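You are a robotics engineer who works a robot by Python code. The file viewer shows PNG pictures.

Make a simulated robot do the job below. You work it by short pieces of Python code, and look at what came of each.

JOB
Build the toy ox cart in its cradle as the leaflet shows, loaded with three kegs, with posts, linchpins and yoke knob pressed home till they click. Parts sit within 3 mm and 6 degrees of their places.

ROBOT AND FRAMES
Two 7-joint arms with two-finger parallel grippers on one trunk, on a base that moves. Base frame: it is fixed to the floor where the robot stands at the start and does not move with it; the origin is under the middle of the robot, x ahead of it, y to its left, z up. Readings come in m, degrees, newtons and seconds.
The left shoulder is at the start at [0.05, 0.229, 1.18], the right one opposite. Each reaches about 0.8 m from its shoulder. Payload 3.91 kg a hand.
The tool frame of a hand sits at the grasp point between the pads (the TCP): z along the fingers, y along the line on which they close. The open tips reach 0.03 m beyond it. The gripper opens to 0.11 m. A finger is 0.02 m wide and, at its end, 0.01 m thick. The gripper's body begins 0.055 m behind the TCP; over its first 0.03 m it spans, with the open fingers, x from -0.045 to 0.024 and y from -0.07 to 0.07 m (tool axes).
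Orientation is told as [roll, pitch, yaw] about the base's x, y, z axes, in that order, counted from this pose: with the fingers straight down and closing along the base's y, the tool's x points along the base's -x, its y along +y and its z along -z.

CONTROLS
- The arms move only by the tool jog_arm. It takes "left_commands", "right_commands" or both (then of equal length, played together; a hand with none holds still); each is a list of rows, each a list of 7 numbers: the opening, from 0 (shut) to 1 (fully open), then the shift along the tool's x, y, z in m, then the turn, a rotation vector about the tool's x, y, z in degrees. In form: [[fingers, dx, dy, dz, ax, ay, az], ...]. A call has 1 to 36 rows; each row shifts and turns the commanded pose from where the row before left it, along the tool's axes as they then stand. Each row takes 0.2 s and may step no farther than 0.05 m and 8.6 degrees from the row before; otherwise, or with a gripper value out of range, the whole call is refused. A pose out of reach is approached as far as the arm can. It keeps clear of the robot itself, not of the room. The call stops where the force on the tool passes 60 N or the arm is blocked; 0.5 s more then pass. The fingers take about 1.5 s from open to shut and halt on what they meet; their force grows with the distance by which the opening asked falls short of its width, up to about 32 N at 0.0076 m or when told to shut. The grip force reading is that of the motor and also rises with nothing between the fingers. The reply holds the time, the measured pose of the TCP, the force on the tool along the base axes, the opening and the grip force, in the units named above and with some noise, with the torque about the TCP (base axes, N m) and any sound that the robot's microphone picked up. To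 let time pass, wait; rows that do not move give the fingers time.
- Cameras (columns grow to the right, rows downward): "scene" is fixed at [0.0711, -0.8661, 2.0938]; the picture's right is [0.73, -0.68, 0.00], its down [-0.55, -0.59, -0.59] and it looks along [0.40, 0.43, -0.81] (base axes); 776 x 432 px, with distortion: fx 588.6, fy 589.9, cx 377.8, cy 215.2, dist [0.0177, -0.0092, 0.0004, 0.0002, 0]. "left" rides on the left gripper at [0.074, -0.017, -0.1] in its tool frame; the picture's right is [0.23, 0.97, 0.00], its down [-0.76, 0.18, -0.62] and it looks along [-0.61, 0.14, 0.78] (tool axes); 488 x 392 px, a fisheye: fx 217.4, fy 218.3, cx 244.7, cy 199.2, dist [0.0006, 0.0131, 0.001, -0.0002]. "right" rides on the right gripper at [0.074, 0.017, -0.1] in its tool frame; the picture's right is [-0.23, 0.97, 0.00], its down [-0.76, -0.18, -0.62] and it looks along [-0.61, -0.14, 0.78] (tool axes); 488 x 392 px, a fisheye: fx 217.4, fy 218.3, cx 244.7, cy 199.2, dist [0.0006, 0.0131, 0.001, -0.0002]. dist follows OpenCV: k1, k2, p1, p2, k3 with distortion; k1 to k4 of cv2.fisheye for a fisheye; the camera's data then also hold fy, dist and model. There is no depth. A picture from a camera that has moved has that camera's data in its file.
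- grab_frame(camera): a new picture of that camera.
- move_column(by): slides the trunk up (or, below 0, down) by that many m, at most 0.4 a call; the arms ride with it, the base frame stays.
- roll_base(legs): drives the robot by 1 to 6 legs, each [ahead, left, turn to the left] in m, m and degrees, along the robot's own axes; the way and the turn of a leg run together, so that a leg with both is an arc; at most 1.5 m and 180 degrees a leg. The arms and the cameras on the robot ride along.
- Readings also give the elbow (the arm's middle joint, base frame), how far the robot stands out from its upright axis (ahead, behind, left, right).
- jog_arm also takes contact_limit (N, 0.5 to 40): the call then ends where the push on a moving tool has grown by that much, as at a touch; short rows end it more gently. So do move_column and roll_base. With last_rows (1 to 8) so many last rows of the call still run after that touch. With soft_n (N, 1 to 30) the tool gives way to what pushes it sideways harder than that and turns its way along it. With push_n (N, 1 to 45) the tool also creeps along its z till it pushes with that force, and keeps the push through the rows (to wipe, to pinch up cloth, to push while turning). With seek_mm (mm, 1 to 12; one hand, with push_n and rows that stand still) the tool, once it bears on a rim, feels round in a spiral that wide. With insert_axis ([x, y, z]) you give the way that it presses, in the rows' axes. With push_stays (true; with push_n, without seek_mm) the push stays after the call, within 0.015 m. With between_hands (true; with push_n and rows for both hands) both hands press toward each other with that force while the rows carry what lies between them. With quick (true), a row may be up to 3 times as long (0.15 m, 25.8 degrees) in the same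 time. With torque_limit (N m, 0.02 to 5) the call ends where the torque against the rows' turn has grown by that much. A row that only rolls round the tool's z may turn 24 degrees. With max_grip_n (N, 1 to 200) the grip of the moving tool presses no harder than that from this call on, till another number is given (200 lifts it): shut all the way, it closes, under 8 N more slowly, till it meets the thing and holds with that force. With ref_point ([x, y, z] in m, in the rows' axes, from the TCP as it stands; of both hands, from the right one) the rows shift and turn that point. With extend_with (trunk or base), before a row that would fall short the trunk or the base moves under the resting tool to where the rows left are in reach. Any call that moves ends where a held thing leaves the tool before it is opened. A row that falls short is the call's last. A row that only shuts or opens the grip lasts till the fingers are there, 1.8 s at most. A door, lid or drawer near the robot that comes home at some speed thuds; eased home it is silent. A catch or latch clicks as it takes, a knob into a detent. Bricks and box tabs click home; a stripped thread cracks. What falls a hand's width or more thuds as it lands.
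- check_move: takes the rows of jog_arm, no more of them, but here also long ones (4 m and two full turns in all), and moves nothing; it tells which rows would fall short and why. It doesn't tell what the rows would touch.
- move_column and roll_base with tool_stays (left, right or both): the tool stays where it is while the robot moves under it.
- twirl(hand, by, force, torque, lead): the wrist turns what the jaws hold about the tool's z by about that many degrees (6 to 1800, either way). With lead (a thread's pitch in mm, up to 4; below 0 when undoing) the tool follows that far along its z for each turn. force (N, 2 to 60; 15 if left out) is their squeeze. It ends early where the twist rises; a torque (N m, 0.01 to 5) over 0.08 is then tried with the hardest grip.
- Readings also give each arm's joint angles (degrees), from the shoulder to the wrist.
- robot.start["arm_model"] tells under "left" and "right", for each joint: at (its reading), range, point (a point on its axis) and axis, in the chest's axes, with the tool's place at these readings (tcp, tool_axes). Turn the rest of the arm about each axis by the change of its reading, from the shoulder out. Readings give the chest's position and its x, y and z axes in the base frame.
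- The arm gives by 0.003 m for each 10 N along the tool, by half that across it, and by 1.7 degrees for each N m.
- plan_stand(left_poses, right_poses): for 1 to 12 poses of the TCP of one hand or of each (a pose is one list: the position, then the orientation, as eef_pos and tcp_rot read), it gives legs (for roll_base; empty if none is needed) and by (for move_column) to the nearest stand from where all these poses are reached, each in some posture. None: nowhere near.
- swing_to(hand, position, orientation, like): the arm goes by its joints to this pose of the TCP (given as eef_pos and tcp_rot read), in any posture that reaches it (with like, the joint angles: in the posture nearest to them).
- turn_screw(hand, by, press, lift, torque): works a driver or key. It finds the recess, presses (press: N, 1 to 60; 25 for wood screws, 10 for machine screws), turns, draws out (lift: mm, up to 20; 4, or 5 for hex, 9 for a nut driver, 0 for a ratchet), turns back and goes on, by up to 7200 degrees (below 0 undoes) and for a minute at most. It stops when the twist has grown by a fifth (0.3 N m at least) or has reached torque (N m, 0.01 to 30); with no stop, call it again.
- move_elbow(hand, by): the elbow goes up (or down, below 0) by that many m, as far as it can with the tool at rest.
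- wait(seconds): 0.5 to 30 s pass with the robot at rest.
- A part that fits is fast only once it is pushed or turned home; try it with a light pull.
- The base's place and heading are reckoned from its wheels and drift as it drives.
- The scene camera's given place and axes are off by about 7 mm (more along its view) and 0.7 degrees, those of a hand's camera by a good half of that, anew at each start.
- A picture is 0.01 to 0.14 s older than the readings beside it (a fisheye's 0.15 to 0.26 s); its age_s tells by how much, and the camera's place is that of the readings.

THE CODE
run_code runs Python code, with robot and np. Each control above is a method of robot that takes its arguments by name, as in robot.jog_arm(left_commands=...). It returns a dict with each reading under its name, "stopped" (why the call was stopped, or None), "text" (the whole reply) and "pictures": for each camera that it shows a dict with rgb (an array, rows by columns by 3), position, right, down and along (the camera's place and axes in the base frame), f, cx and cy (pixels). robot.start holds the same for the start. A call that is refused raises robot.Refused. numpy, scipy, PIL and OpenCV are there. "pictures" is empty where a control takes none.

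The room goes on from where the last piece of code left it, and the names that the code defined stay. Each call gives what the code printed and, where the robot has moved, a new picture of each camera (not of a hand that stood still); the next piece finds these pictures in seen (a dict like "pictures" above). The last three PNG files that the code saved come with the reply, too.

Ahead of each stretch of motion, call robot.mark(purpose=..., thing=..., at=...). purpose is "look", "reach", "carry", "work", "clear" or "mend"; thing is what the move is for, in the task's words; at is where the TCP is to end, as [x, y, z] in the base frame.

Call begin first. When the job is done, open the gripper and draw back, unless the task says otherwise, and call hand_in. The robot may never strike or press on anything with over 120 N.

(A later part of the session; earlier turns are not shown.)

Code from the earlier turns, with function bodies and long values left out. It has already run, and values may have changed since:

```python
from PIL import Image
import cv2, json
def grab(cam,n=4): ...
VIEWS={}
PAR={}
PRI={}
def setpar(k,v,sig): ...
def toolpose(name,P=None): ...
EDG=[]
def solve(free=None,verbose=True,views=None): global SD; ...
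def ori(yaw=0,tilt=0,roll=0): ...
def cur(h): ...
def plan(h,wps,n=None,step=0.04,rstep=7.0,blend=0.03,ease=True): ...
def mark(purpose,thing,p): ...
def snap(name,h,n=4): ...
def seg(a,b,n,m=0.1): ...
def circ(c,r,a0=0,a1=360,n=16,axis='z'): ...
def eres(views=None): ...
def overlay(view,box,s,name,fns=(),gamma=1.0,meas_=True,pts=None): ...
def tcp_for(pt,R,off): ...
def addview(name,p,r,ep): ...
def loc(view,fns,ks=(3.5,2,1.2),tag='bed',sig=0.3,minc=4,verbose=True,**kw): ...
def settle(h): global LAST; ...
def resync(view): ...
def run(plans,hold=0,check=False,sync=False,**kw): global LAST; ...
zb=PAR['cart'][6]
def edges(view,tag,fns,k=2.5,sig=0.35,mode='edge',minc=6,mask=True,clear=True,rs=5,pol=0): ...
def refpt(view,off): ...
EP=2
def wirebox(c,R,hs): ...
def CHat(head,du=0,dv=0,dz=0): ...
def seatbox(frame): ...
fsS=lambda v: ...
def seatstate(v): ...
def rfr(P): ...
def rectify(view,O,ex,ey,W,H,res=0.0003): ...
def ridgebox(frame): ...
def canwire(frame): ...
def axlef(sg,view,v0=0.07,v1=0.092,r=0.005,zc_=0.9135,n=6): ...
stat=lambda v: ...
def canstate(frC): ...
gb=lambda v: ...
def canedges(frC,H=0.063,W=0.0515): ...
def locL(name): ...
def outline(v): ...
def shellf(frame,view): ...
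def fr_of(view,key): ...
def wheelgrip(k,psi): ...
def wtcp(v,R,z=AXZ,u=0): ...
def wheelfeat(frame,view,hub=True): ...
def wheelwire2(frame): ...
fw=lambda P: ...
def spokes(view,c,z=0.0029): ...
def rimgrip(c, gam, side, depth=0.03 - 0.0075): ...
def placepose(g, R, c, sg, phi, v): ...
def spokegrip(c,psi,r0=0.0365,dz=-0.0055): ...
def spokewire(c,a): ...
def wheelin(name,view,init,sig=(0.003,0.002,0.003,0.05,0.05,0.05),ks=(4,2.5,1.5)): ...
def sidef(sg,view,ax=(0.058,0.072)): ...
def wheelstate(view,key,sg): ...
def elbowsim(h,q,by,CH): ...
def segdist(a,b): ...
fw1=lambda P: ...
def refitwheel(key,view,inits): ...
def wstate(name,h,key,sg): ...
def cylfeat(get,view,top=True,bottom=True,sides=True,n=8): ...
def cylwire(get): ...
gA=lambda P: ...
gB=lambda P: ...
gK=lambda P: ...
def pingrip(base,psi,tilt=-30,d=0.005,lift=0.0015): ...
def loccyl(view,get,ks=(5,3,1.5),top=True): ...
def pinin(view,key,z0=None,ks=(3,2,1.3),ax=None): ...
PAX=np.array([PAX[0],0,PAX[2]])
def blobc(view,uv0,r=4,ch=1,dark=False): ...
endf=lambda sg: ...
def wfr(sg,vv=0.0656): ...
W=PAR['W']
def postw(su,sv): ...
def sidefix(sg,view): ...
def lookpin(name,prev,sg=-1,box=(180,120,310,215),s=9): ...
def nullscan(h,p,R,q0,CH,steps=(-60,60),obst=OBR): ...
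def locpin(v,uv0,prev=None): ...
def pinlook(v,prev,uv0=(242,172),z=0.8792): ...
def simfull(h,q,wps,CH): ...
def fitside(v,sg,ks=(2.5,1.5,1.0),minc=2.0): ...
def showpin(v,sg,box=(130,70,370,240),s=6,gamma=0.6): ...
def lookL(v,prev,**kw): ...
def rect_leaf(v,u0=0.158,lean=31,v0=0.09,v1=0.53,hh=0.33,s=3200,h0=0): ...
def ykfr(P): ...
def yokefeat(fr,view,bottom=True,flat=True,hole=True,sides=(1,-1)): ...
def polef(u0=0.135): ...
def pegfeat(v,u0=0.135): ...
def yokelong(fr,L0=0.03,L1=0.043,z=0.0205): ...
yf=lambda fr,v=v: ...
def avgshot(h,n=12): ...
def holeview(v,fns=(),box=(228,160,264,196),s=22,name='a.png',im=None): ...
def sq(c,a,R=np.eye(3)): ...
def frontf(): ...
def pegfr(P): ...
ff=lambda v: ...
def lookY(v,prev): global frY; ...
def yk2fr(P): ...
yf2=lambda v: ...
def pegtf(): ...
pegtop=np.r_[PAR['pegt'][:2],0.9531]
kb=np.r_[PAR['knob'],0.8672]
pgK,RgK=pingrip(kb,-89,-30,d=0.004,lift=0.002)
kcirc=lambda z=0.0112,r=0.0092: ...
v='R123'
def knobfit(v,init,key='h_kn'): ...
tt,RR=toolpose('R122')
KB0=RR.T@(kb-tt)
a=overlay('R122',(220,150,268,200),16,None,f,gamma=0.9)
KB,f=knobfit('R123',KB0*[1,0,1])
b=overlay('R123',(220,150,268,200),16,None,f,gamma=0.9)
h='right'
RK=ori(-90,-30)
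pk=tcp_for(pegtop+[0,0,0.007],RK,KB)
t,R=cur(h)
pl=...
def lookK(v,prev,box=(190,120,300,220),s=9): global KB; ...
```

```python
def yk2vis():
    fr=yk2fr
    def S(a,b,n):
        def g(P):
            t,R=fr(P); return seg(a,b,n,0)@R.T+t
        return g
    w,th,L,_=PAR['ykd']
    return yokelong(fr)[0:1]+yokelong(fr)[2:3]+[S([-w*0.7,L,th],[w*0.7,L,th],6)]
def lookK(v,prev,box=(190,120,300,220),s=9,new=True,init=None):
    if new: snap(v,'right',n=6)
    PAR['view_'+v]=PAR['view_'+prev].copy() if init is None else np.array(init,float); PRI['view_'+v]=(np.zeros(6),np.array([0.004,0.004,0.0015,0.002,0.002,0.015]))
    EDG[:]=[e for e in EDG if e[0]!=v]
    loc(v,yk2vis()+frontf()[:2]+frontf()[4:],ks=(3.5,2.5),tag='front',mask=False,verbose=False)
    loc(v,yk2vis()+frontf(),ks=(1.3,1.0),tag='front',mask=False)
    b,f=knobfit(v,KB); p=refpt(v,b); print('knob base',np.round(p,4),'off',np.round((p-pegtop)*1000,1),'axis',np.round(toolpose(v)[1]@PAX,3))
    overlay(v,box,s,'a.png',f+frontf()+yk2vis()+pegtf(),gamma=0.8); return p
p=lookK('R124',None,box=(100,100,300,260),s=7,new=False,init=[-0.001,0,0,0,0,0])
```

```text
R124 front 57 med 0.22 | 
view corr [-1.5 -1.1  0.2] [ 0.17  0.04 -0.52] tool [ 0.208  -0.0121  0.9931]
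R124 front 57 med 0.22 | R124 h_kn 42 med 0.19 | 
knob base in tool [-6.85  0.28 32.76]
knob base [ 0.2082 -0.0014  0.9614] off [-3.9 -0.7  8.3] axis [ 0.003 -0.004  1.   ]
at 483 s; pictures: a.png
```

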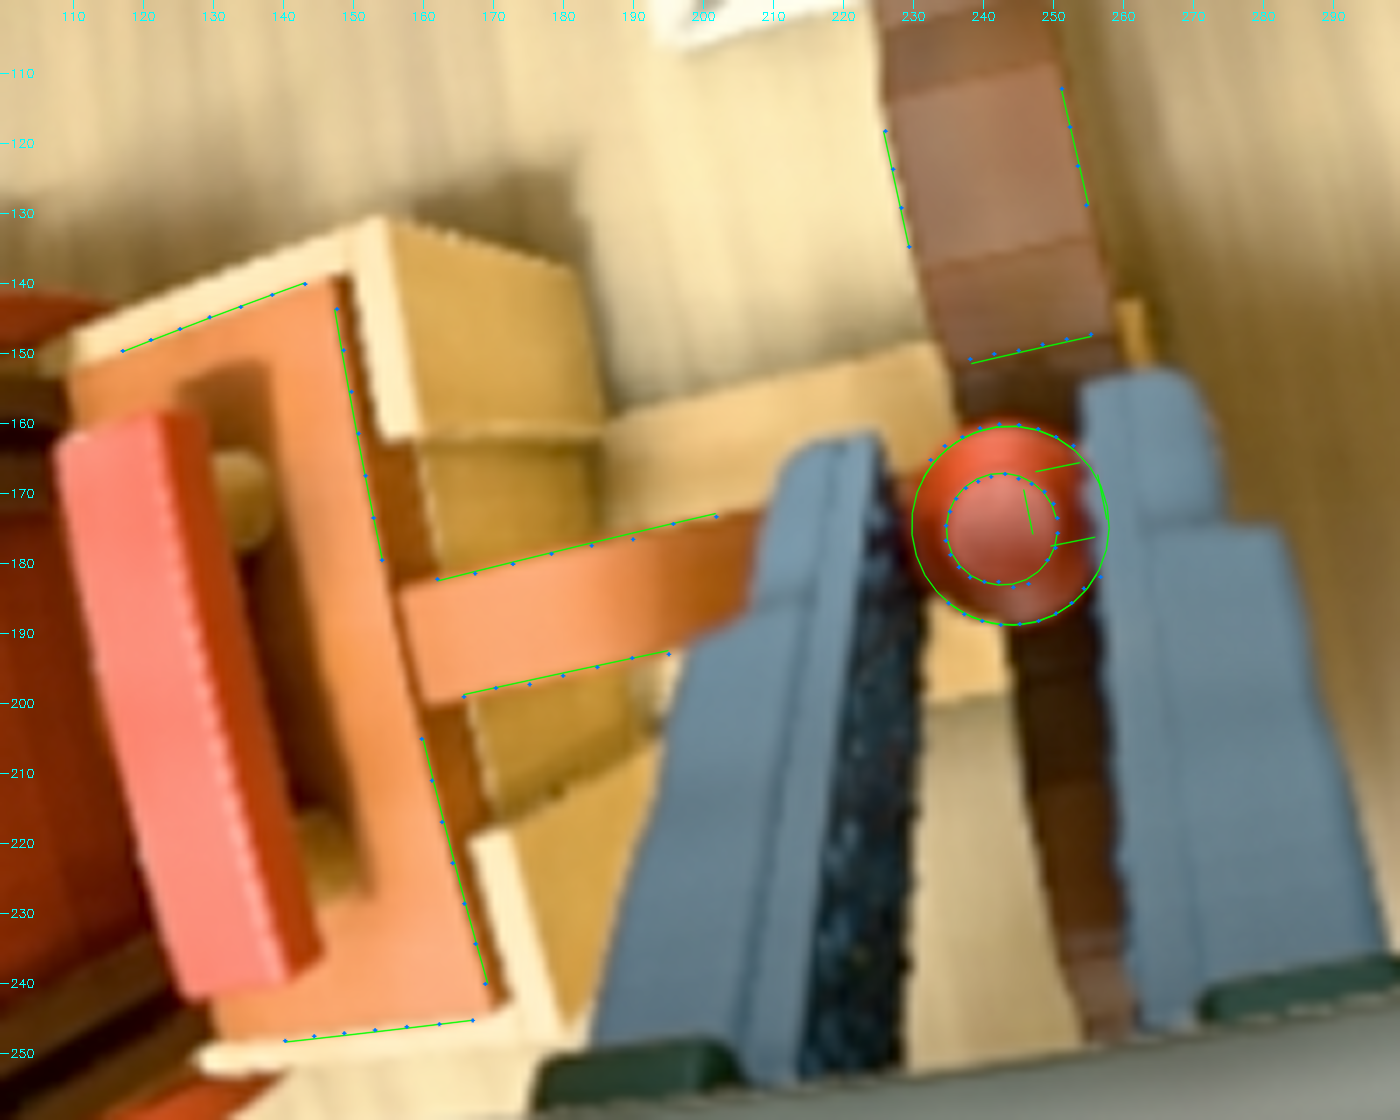

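```python
h='right'; resync('R124')
t,R=cur(h); d=pegtop+[-0.0003,0,0.002]-p; print(np.round(d*1000,1))
pl=[(t+d*np.array([min(1,2*s),min(1,2*s),s]),R,0) for s in (0.15,0.3,0.5,0.7,0.87,1.0)]
r=run({h:pl},hold=4,contact_limit=2)
p=lookK('R125','R118',box=(100,100,300,260),s=7)
```

```text
[ 3.6  0.7 -6.3]
right t=485.6 pos [0.2142 -0.0124 0.9876] meas-cmd [2.7 -1.0 0.8] [0.30 0.17 0.35] F [-0.0 -0.0 0.1] T [0.02 0.03 -0.01] w 0.0178 gf 31.8 q [99 38 -110 75 -59 55 -44]
R125 front 56 med 0.21 | 
view corr [-1.7 -0.4 -0.4] [ 0.14  0.06 -0.56] tool [ 0.213  -0.0115  0.9872]
R125 front 56 med 0.21 | R125 h_kn 42 med 0.23 | 
knob base in tool [-6.88  0.22 32.74]
knob base [ 0.2132 -0.0008  0.9555] off [ 1.1 -0.1  2.4] axis [ 0.003 -0.004  1.   ]
at 486 s; pictures: scene, right, a.png
```

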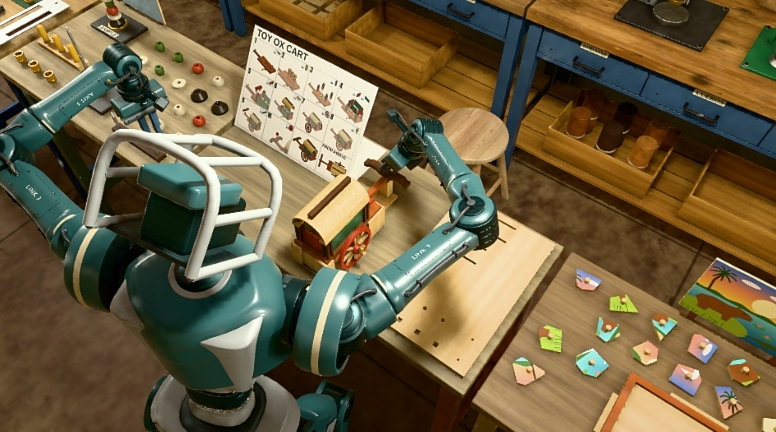

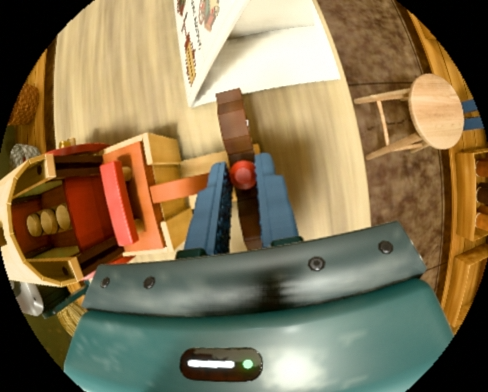

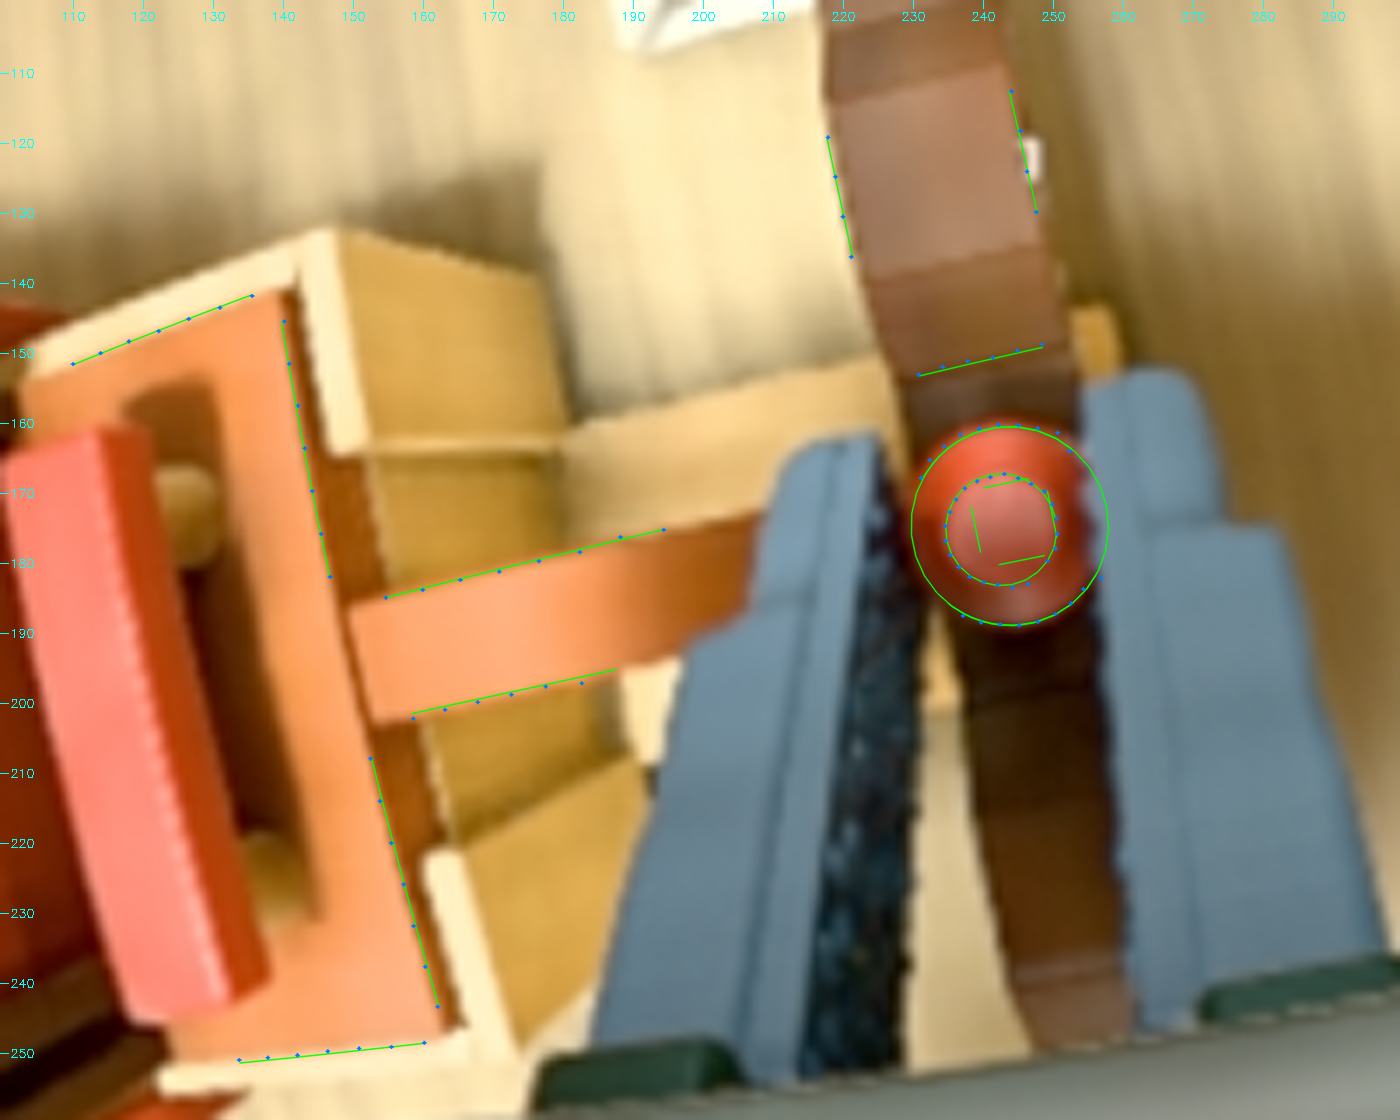

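```python
h='right'; resync('R125')
t,R=cur(h); d=np.array([-0.0009,0,-0.0008])
r=run({h:[(t+d*s,R,0) for s in (0.5,1.0)]},hold=4,contact_limit=2)
if r['stopped']: settle(h)
p=lookK('R126','R125')
```

```text
right t=487.0 pos [0.2116 -0.0115 0.9877] meas-cmd [-0.5 -0.0 1.3] [0.30 0.17 0.35] F [-0.2 0.2 -0.2] T [0.00 0.00 0.00] w 0.0178 gf 31.6 q [99 38 -110 75 -59 54 -43]
R126 front 56 med 0.25 | 
view corr [-1.7 -0.7 -0.5] [ 0.16  0.01 -0.55] tool [ 0.2108 -0.0109  0.9871]
R126 front 56 med 0.25 | R126 h_kn 41 med 0.23 | 
knob base in tool [-6.85  0.28 32.76]
knob base [ 0.2111 -0.0002  0.9554] off [-1.   0.5  2.3] axis [ 0.003 -0.004  1.   ]
at 487 s; pictures: scene, a.png
```

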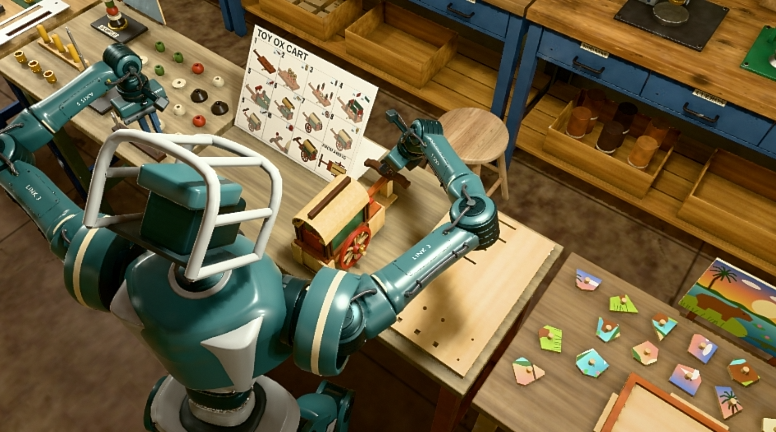

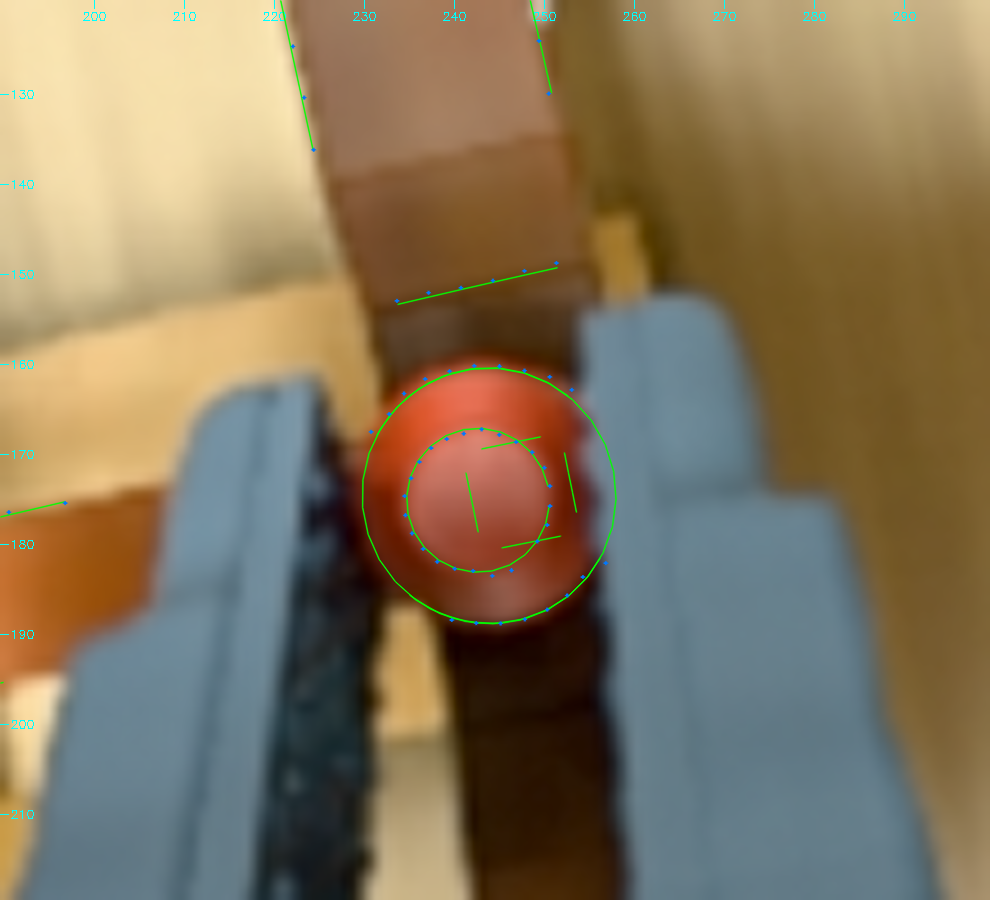

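```python
h='right'; resync('R126')
t,R=cur(h); d=np.array([0.0002,-0.0003,-0.0013])
r=run({h:[(t+d*s,R,0) for s in (0.5,1.0)]},hold=4,contact_limit=2)
if r['stopped']: settle(h)
p=lookK('R127','R126')
```

```text
right t=488.4 pos [0.2130 -0.0117 0.9850] meas-cmd [2.0 -0.5 -0.8] [0.30 0.17 0.35] F [0.1 -0.0 0.0] T [0.01 -0.03 0.01] w 0.0178 gf 31.9 q [98 39 -110 75 -59 54 -44]
R127 front 57 med 0.10 | 
view corr [-2.1  0.1  0.6] [ 0.   -0.   -0.08] tool [ 0.2119 -0.0109  0.9852]
R127 front 57 med 0.10 | R127 h_kn 42 med 0.24 | 
knob base in tool [-6.87  0.16 32.75]
knob base [ 0.2119 -0.0003  0.9534] off [-0.1  0.5  0.3] axis [ 0.002 -0.001  1.   ]
at 488 s; pictures: scene, a.png
```

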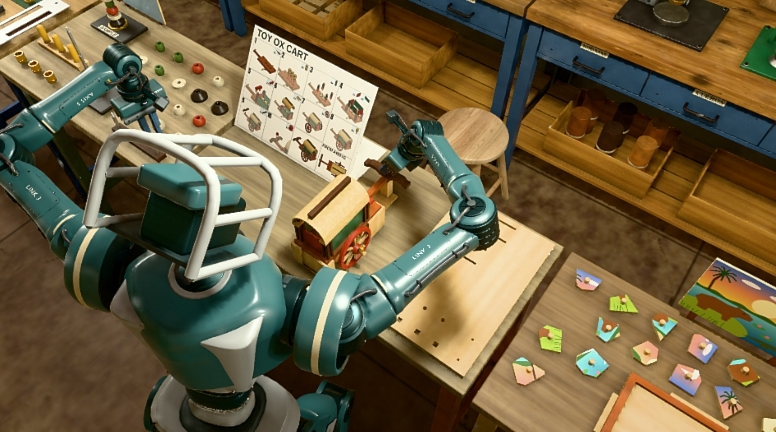

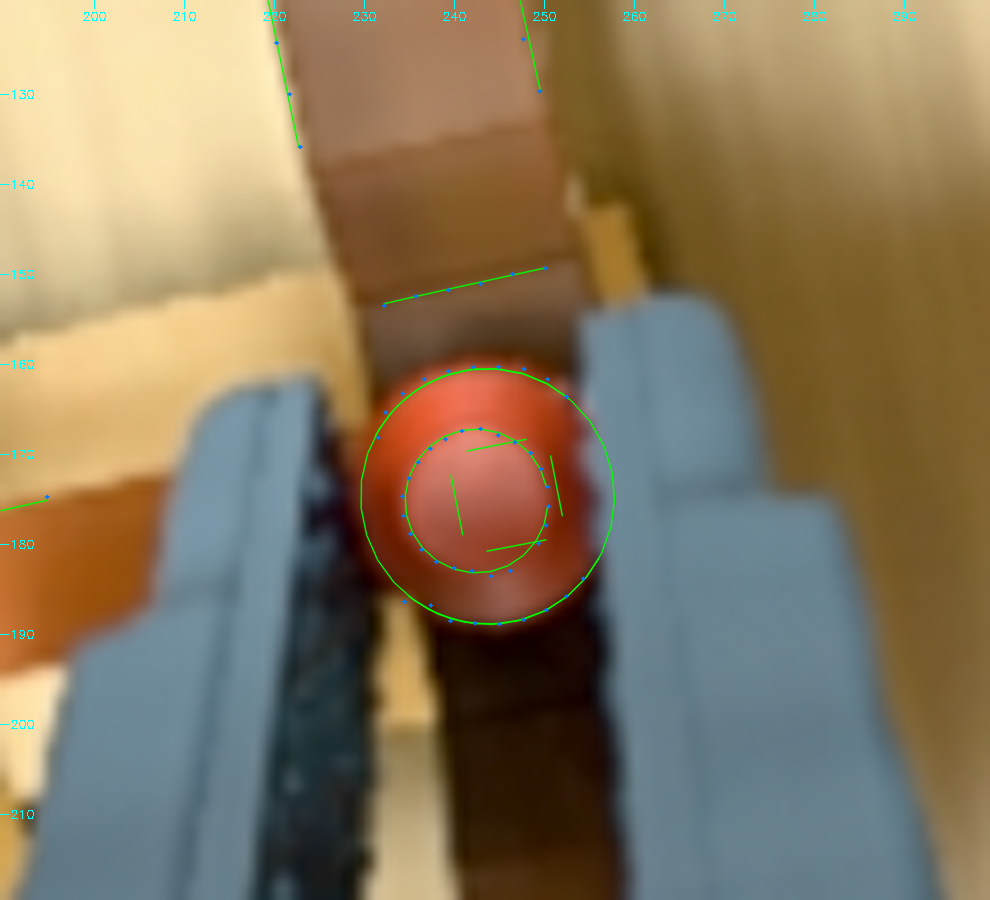

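```python
h='right'; resync('R127')
mark('work','yoke knob',tcp_for(np.r_[pegtop[:2],0.946],RK,KB))
t,R=cur(h)
zs=np.cumsum([0.0003,0.0005]+[0.0007]*10)
r=run({h:[(t+np.array([0,-0.0003,0])-[0,0,z],R,0) for z in zs]},hold=2,contact_limit=3.5)
if r['stopped']: settle(h)
p=lookK('R128','R127')
```

```text
right t=491.4 pos [0.2133 -0.0129 0.9794] meas-cmd [1.4 -1.7 2.0] [0.30 0.09 0.30] F [0.0 0.1 -0.6] T [0.03 -0.02 0.02] w 0.0178 gf 32.3 q [98 39 -110 75 -59 54 -44]
   ['heard: snap', "stopped in row 12 (right hand): the force on the tool changed by as much as was asked; the commanded pose now lies on the row's line, as far along as the tool got"]
right t=491.9 pos [0.2133 -0.0129 0.9795] meas-cmd [0.0 0.0 0.1] [0.30 0.09 0.30] F [0.8 0.0 0.5] T [-0.04 -0.04 -0.01] w 0.0178 gf 32.2 q [98 39 -110 75 -59 54 -44]
R128 front 57 med 0.08 | 
view corr [-1.5  0.5  0.1] [-0.    0.01 -0.05] tool [ 0.2123 -0.0114  0.9798]
R128 front 57 med 0.08 | R128 h_kn 42 med 0.20 | 
knob base in tool [-6.87  0.15 32.75]
knob base [ 0.2124 -0.0009  0.9481] off [ 0.3 -0.1 -5. ] axis [ 0.001 -0.002  1.   ]
at 492 s; pictures: scene, right, a.png
```

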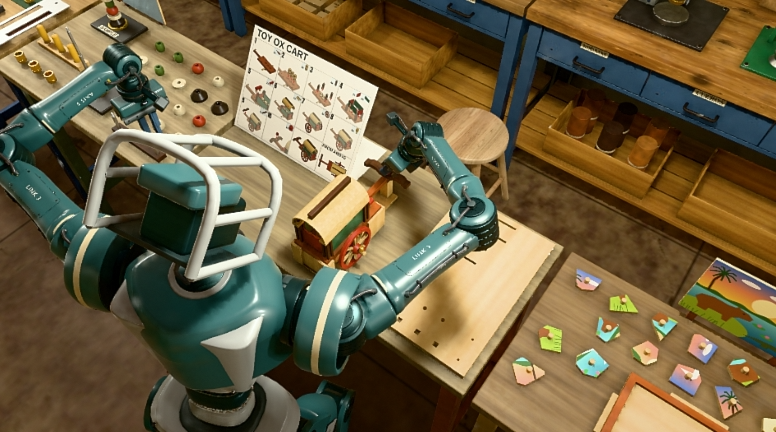

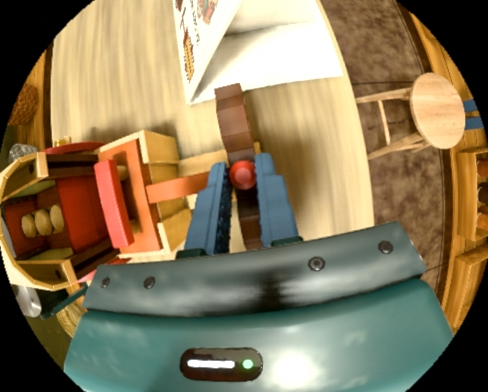

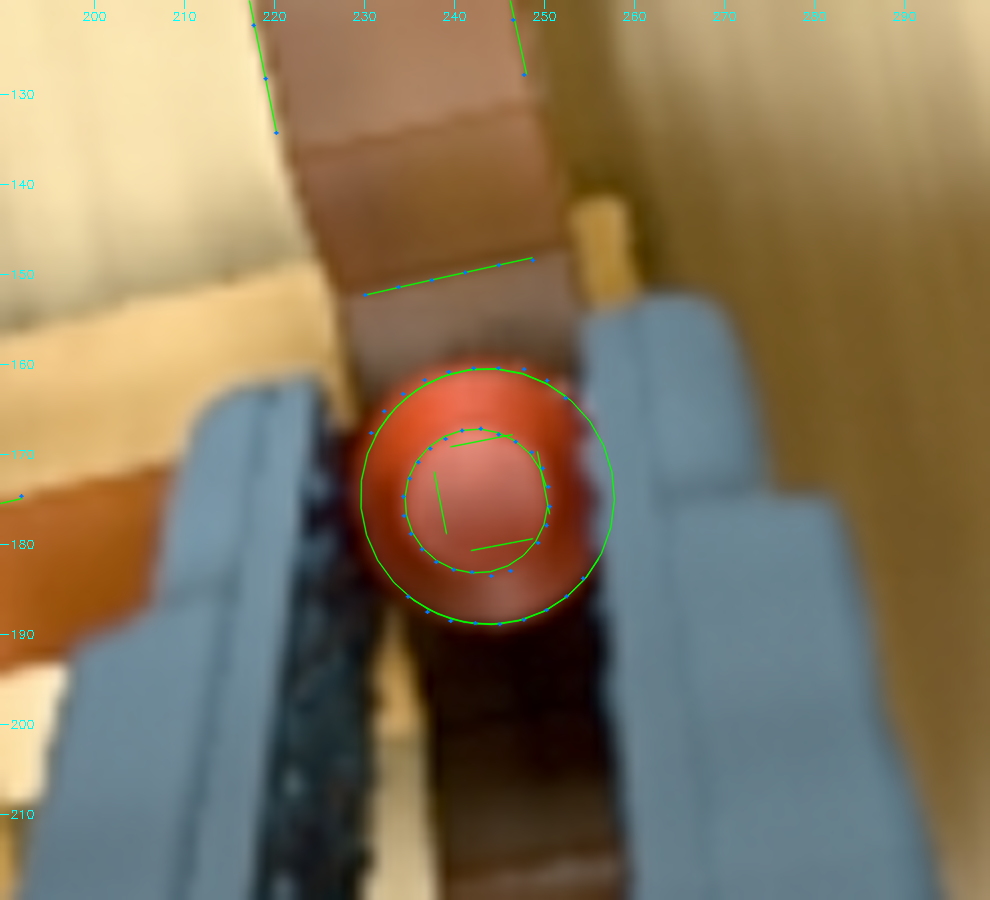

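```python
h='right'
t,R=cur(h)
pend=np.array([0.10,-0.24,1.08])
mark('clear','yoke knob',pend)
r=run({h:[(t,R,0.030/0.11)]*3})
snap('R129',h)
if r['right_gripper_width']>0.026 and 'pop' not in r['text']:
    pl=plan(h,[(t+[0,0,0.02],R,0.03),(t+[0,-0.02,0.055],R,0.04),((0.17,-0.15,1.07),ori(-85,-32),0.07),(pend,ori(-80,-35),0.09)],step=0.035,blend=0.03); print(len(pl))
    r=run({h:pl},hold=3,max_grip_n=200)
    snap('R130',h,n=6); addview('S11',grab('scene',6),None,EP)
    Image.fromarray(cv2.resize(VIEWS['R130']['p']['rgb'],None,fx=3,fy=3,interpolation=cv2.INTER_CUBIC)).save('a.png')
    overlay('S11',(270,140,430,290),7,'b.png',[],meas_=False)
```

```text
right t=492.9 pos [0.2131 -0.0125 0.9816] meas-cmd [-0.2 0.4 2.2] [0.30 0.09 0.30] F [0.2 -0.0 0.1] T [0.03 0.00 -0.01] w 0.03 gf 0.0 q [98 39 -110 75 -59 54 -44]
11
right t=496.1 pos [0.0996 -0.2398 1.0809] meas-cmd [-0.4 0.2 0.9] [0.44 -0.17 0.18] F [-0.1 -0.1 -0.3] T [0.00 0.00 -0.01] w 0.0904 gf 0.2 q [111 84 -103 105 -56 79 -59]
at 496 s; pictures: scene, right, a.png, b.png
```

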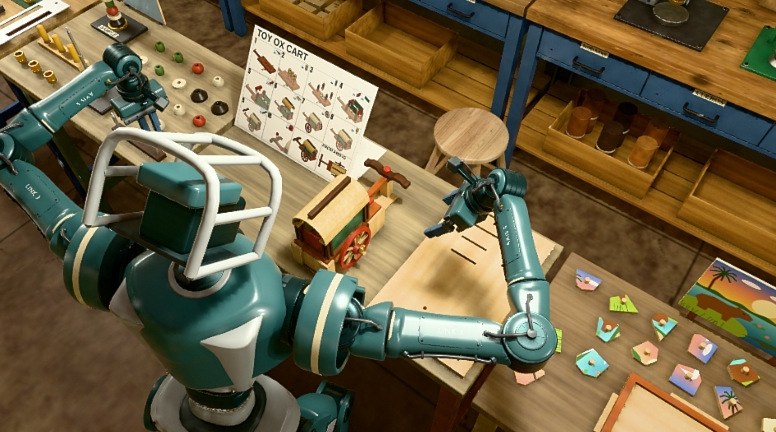

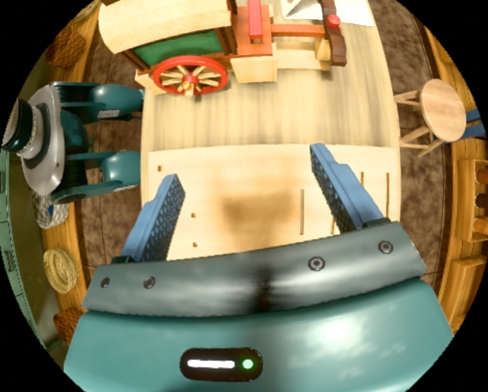

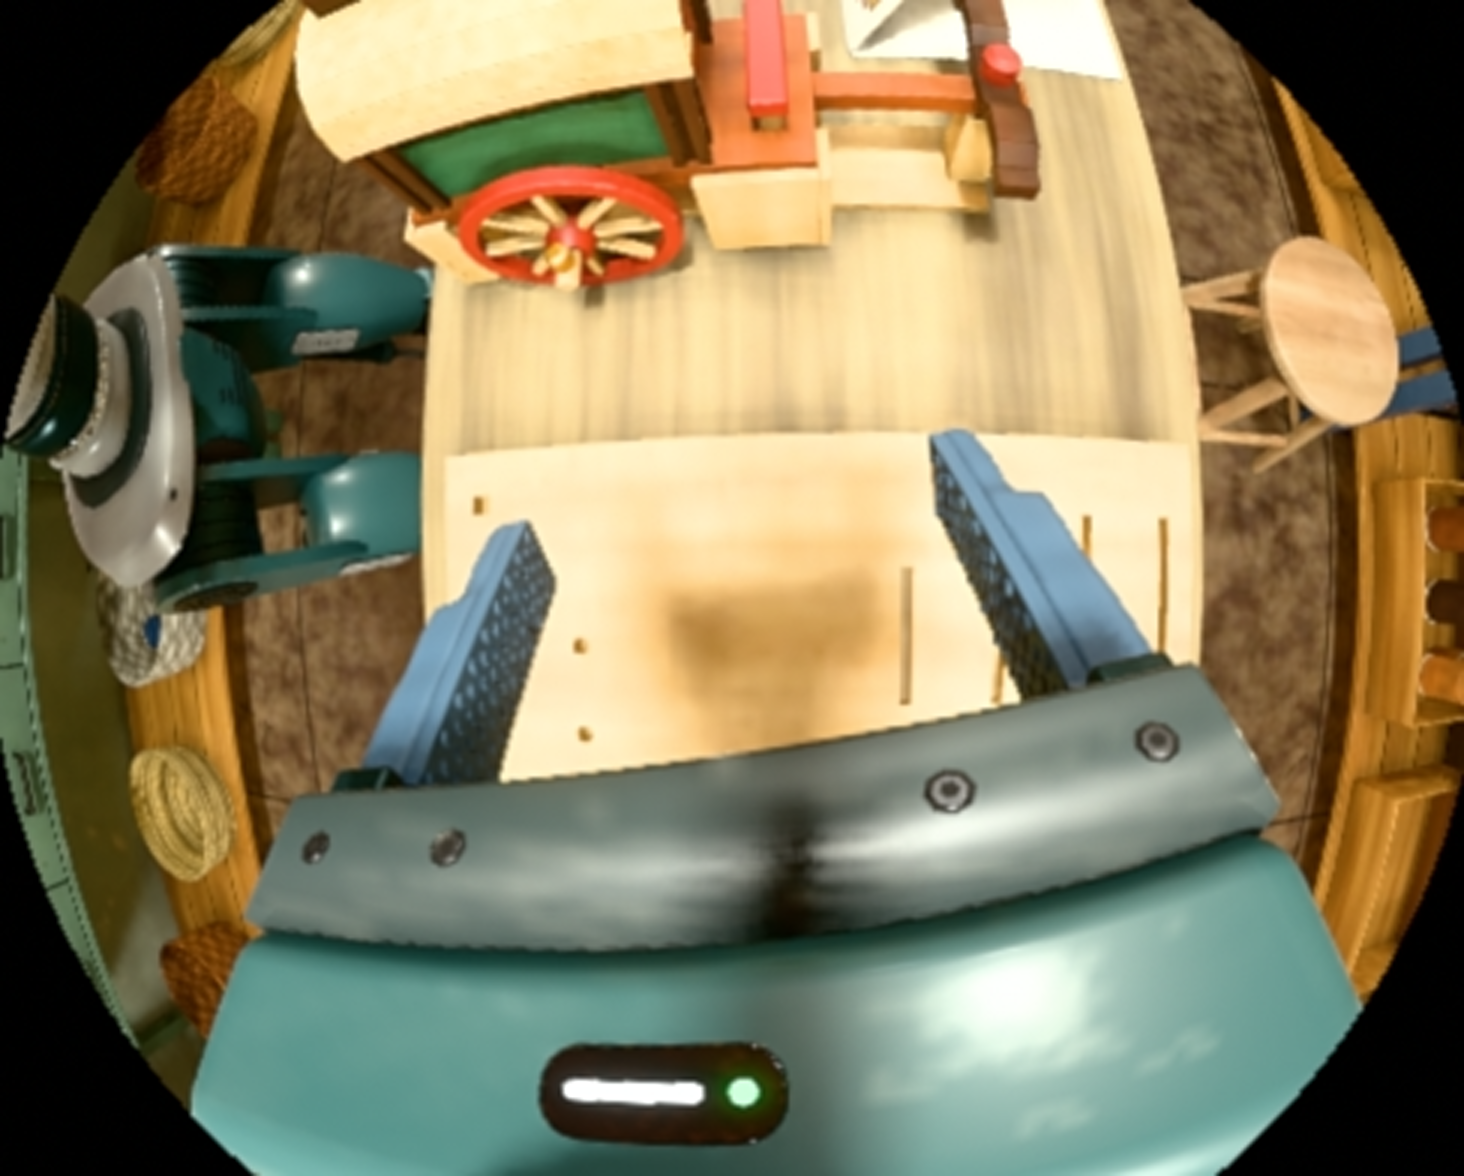

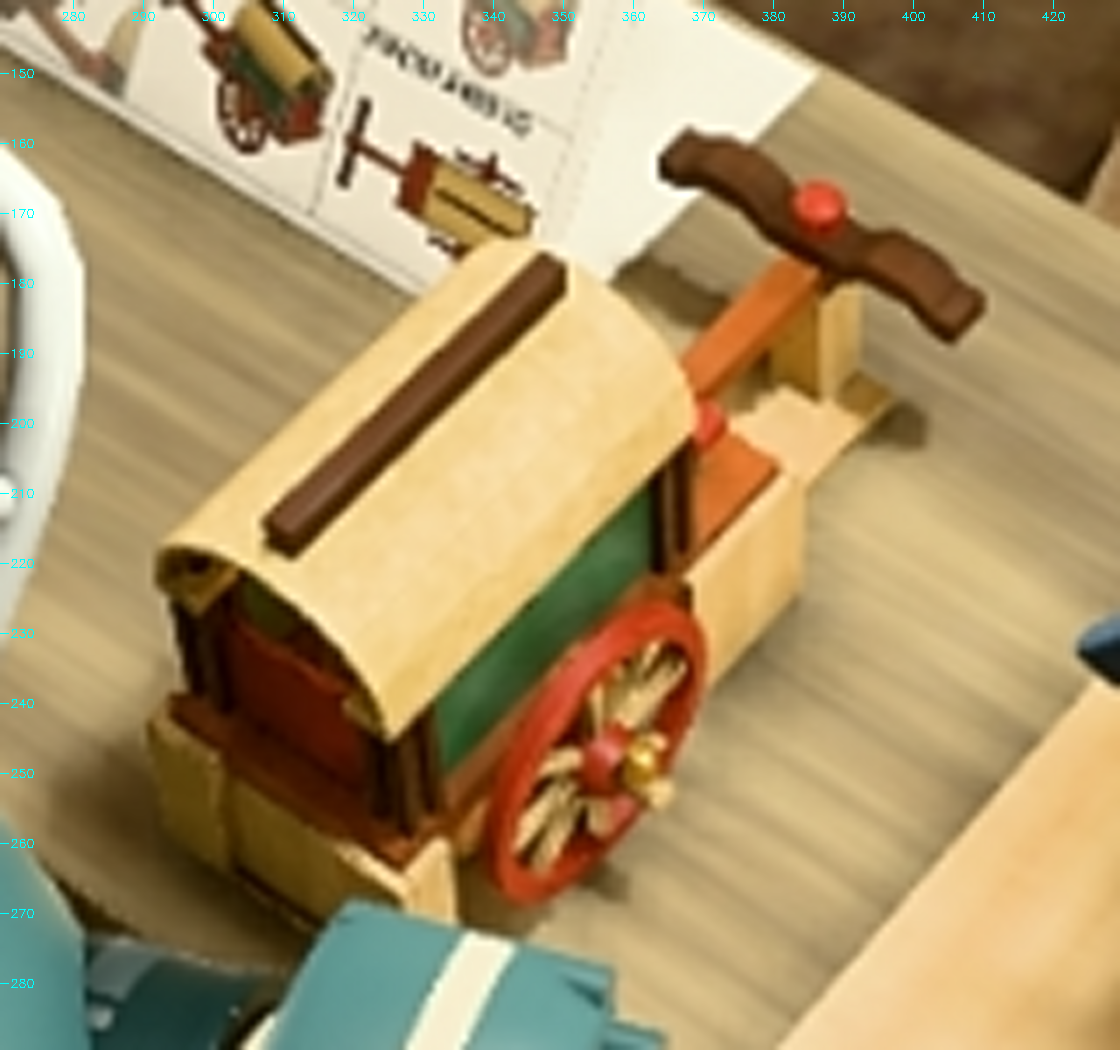

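```python
v='R130'; PRI['view_'+v]=(np.zeros(6),np.array([0.003,0.003,0.002,0.003,0.003,0.008]))
S=lambda a,b,n:(lambda P:seg(a,b,n,0))
bedf=[S([0.085,-0.0518,zb],[0.118,-0.0518,zb],7),S([0.122,-0.047,zb],[0.122,-0.012,zb],7)]+frontf()[:2]+sidefix(-1,v)[:1]
loc(v,bedf,ks=(2.5,1.5,1.0),tag='f',mask=False)
w,th,L,_=PAR['ykd']
yb=wirebox(np.array([0.2119,-0.0009,0.9339+0.006]),np.eye(3),np.array([w,L,0.006]))
kn=[circ([0.2121,-0.0009,0.9462+z],r,0,360,24) for z,r in((0,0.0092),(0.0112,0.0092),(0.0175,0.005))]
pin=lambda sg:[circ([0,sg*0.0854,0.9185+z],0.0058,0,360,20) for z in (0,0.0115)]
t_,R_=wfr(-1)(PAR); whl=[circ([0,0,W[2]],W[0],0,360,60)@R_.T+t_-[0,0,0.001]]
a=overlay(v,(290,0,360,70),10,None,yb+kn,gamma=0.9,meas_=False)
b=overlay(v,(150,45,230,115),10,None,pin(-1)+whl,gamma=1.1,meas_=False)
Image.fromarray(np.hstack([a,b])).save('a.png')
PAR['view_R129']=PAR['view_R128'].copy()
overlay('R129',(0,110,170,310),6,'b.png',pin(1),gamma=0.6,meas_=False)
snap('L31','left'); Image.fromarray(cv2.resize(VIEWS['L31']['p']['rgb'],None,fx=2.5,fy=2.5,interpolation=cv2.INTER_CUBIC)).save('c.png')
```

```text
R130 f 37 med 0.17 | 
view corr [ 0.4  1.7 -0.6] [-0.04 -0.04  0.28] tool [ 0.0999 -0.2368  1.0794]
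at 496 s; pictures: a.png, b.png, c.png
```

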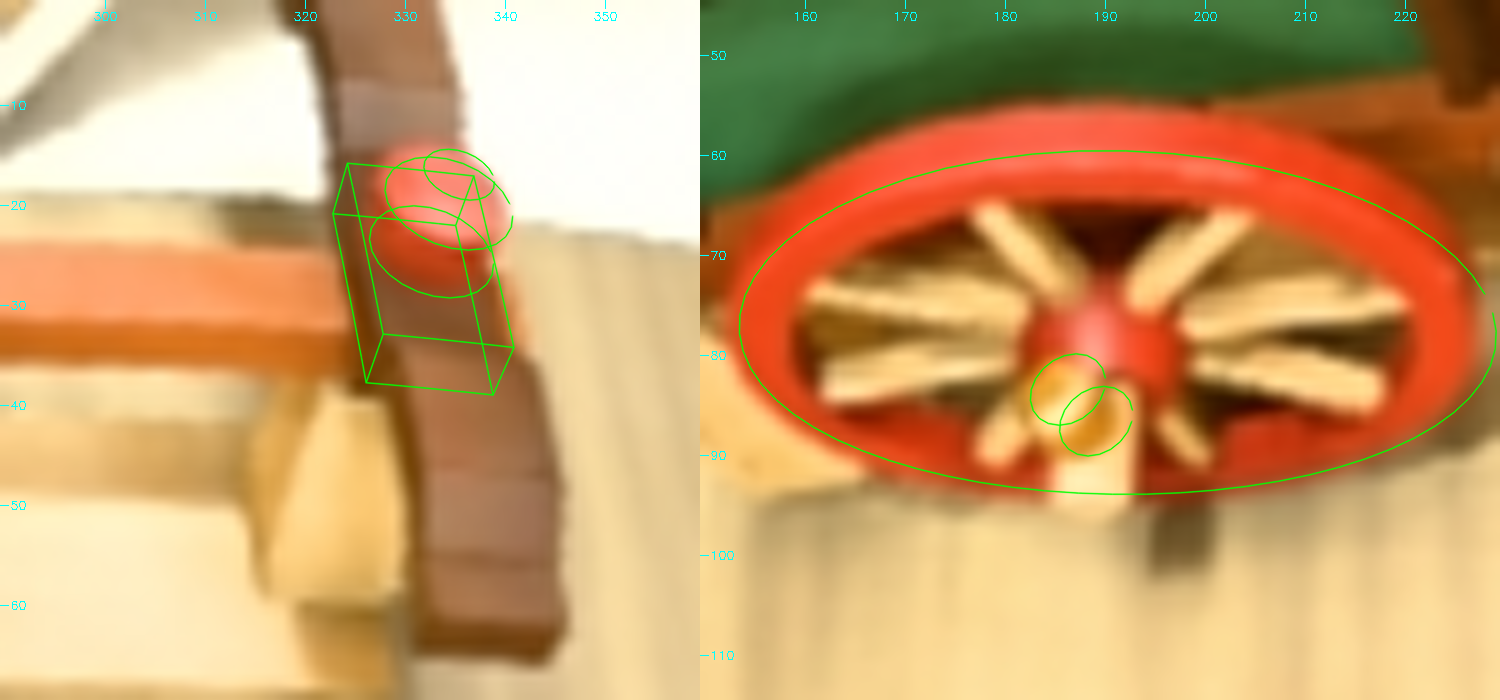

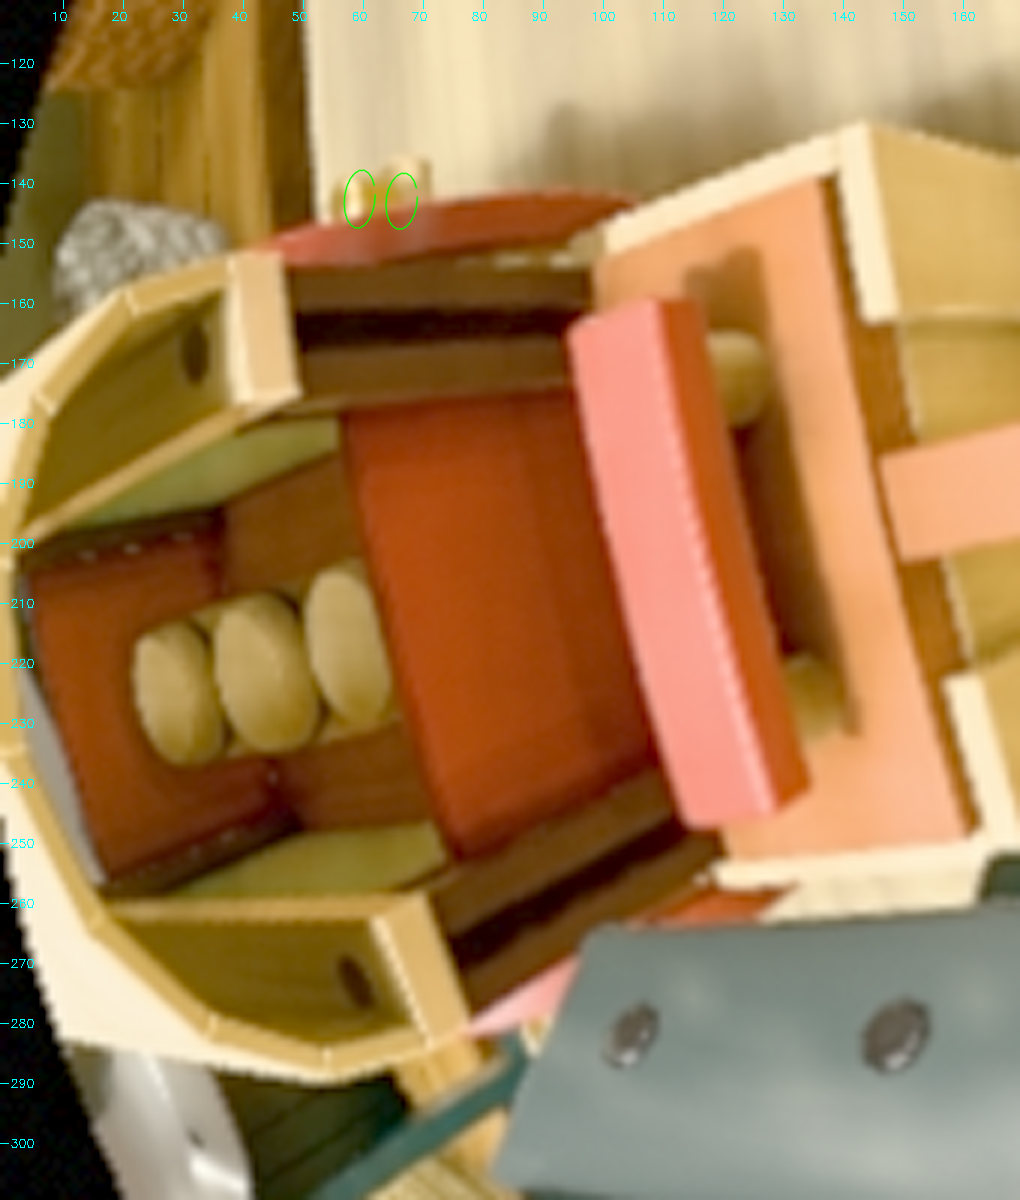

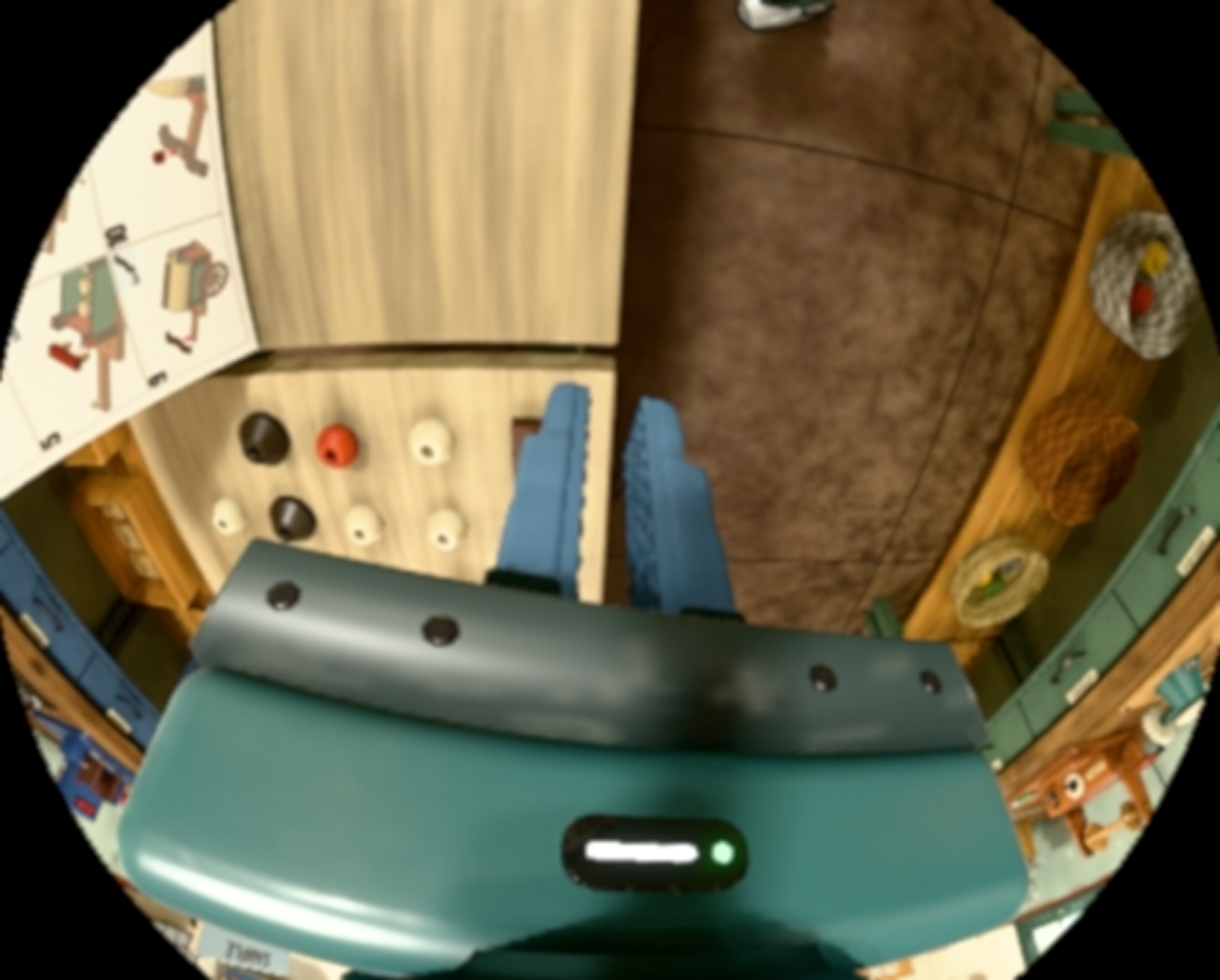

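```python
t,R=cur('left')
mark('clear','ox cart',t)
r=run({'left':[(t,R,0.09/0.11)]},hold=1)
print(r['left_gripper_width'],r['right_gripper_width'],'heard' in r['text'])
```

```text
left t=497.7 pos [-0.1201 0.4514 1.0985] meas-cmd [-0.1 1.4 -1.5] [-0.30 0.05 0.05] F [0.1 -0.1 -0.1] T [-0.01 -0.01 -0.01] w 0.09 gf 0.1 q [113 68 -100 96 -80 100 -92]
0.09 0.0904 False
at 498 s; pictures: scene, left
```

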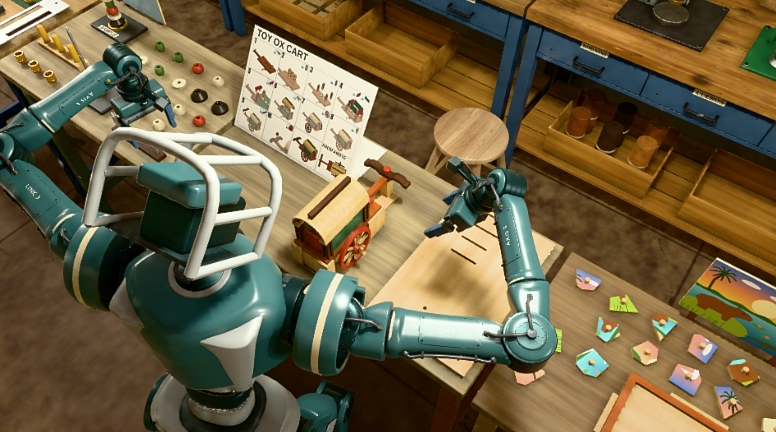

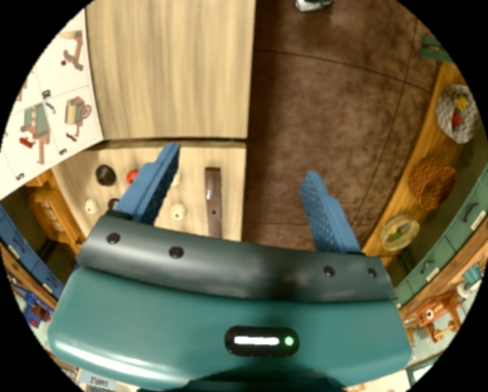

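Request:
hand_in()

```text
Handed in.
```

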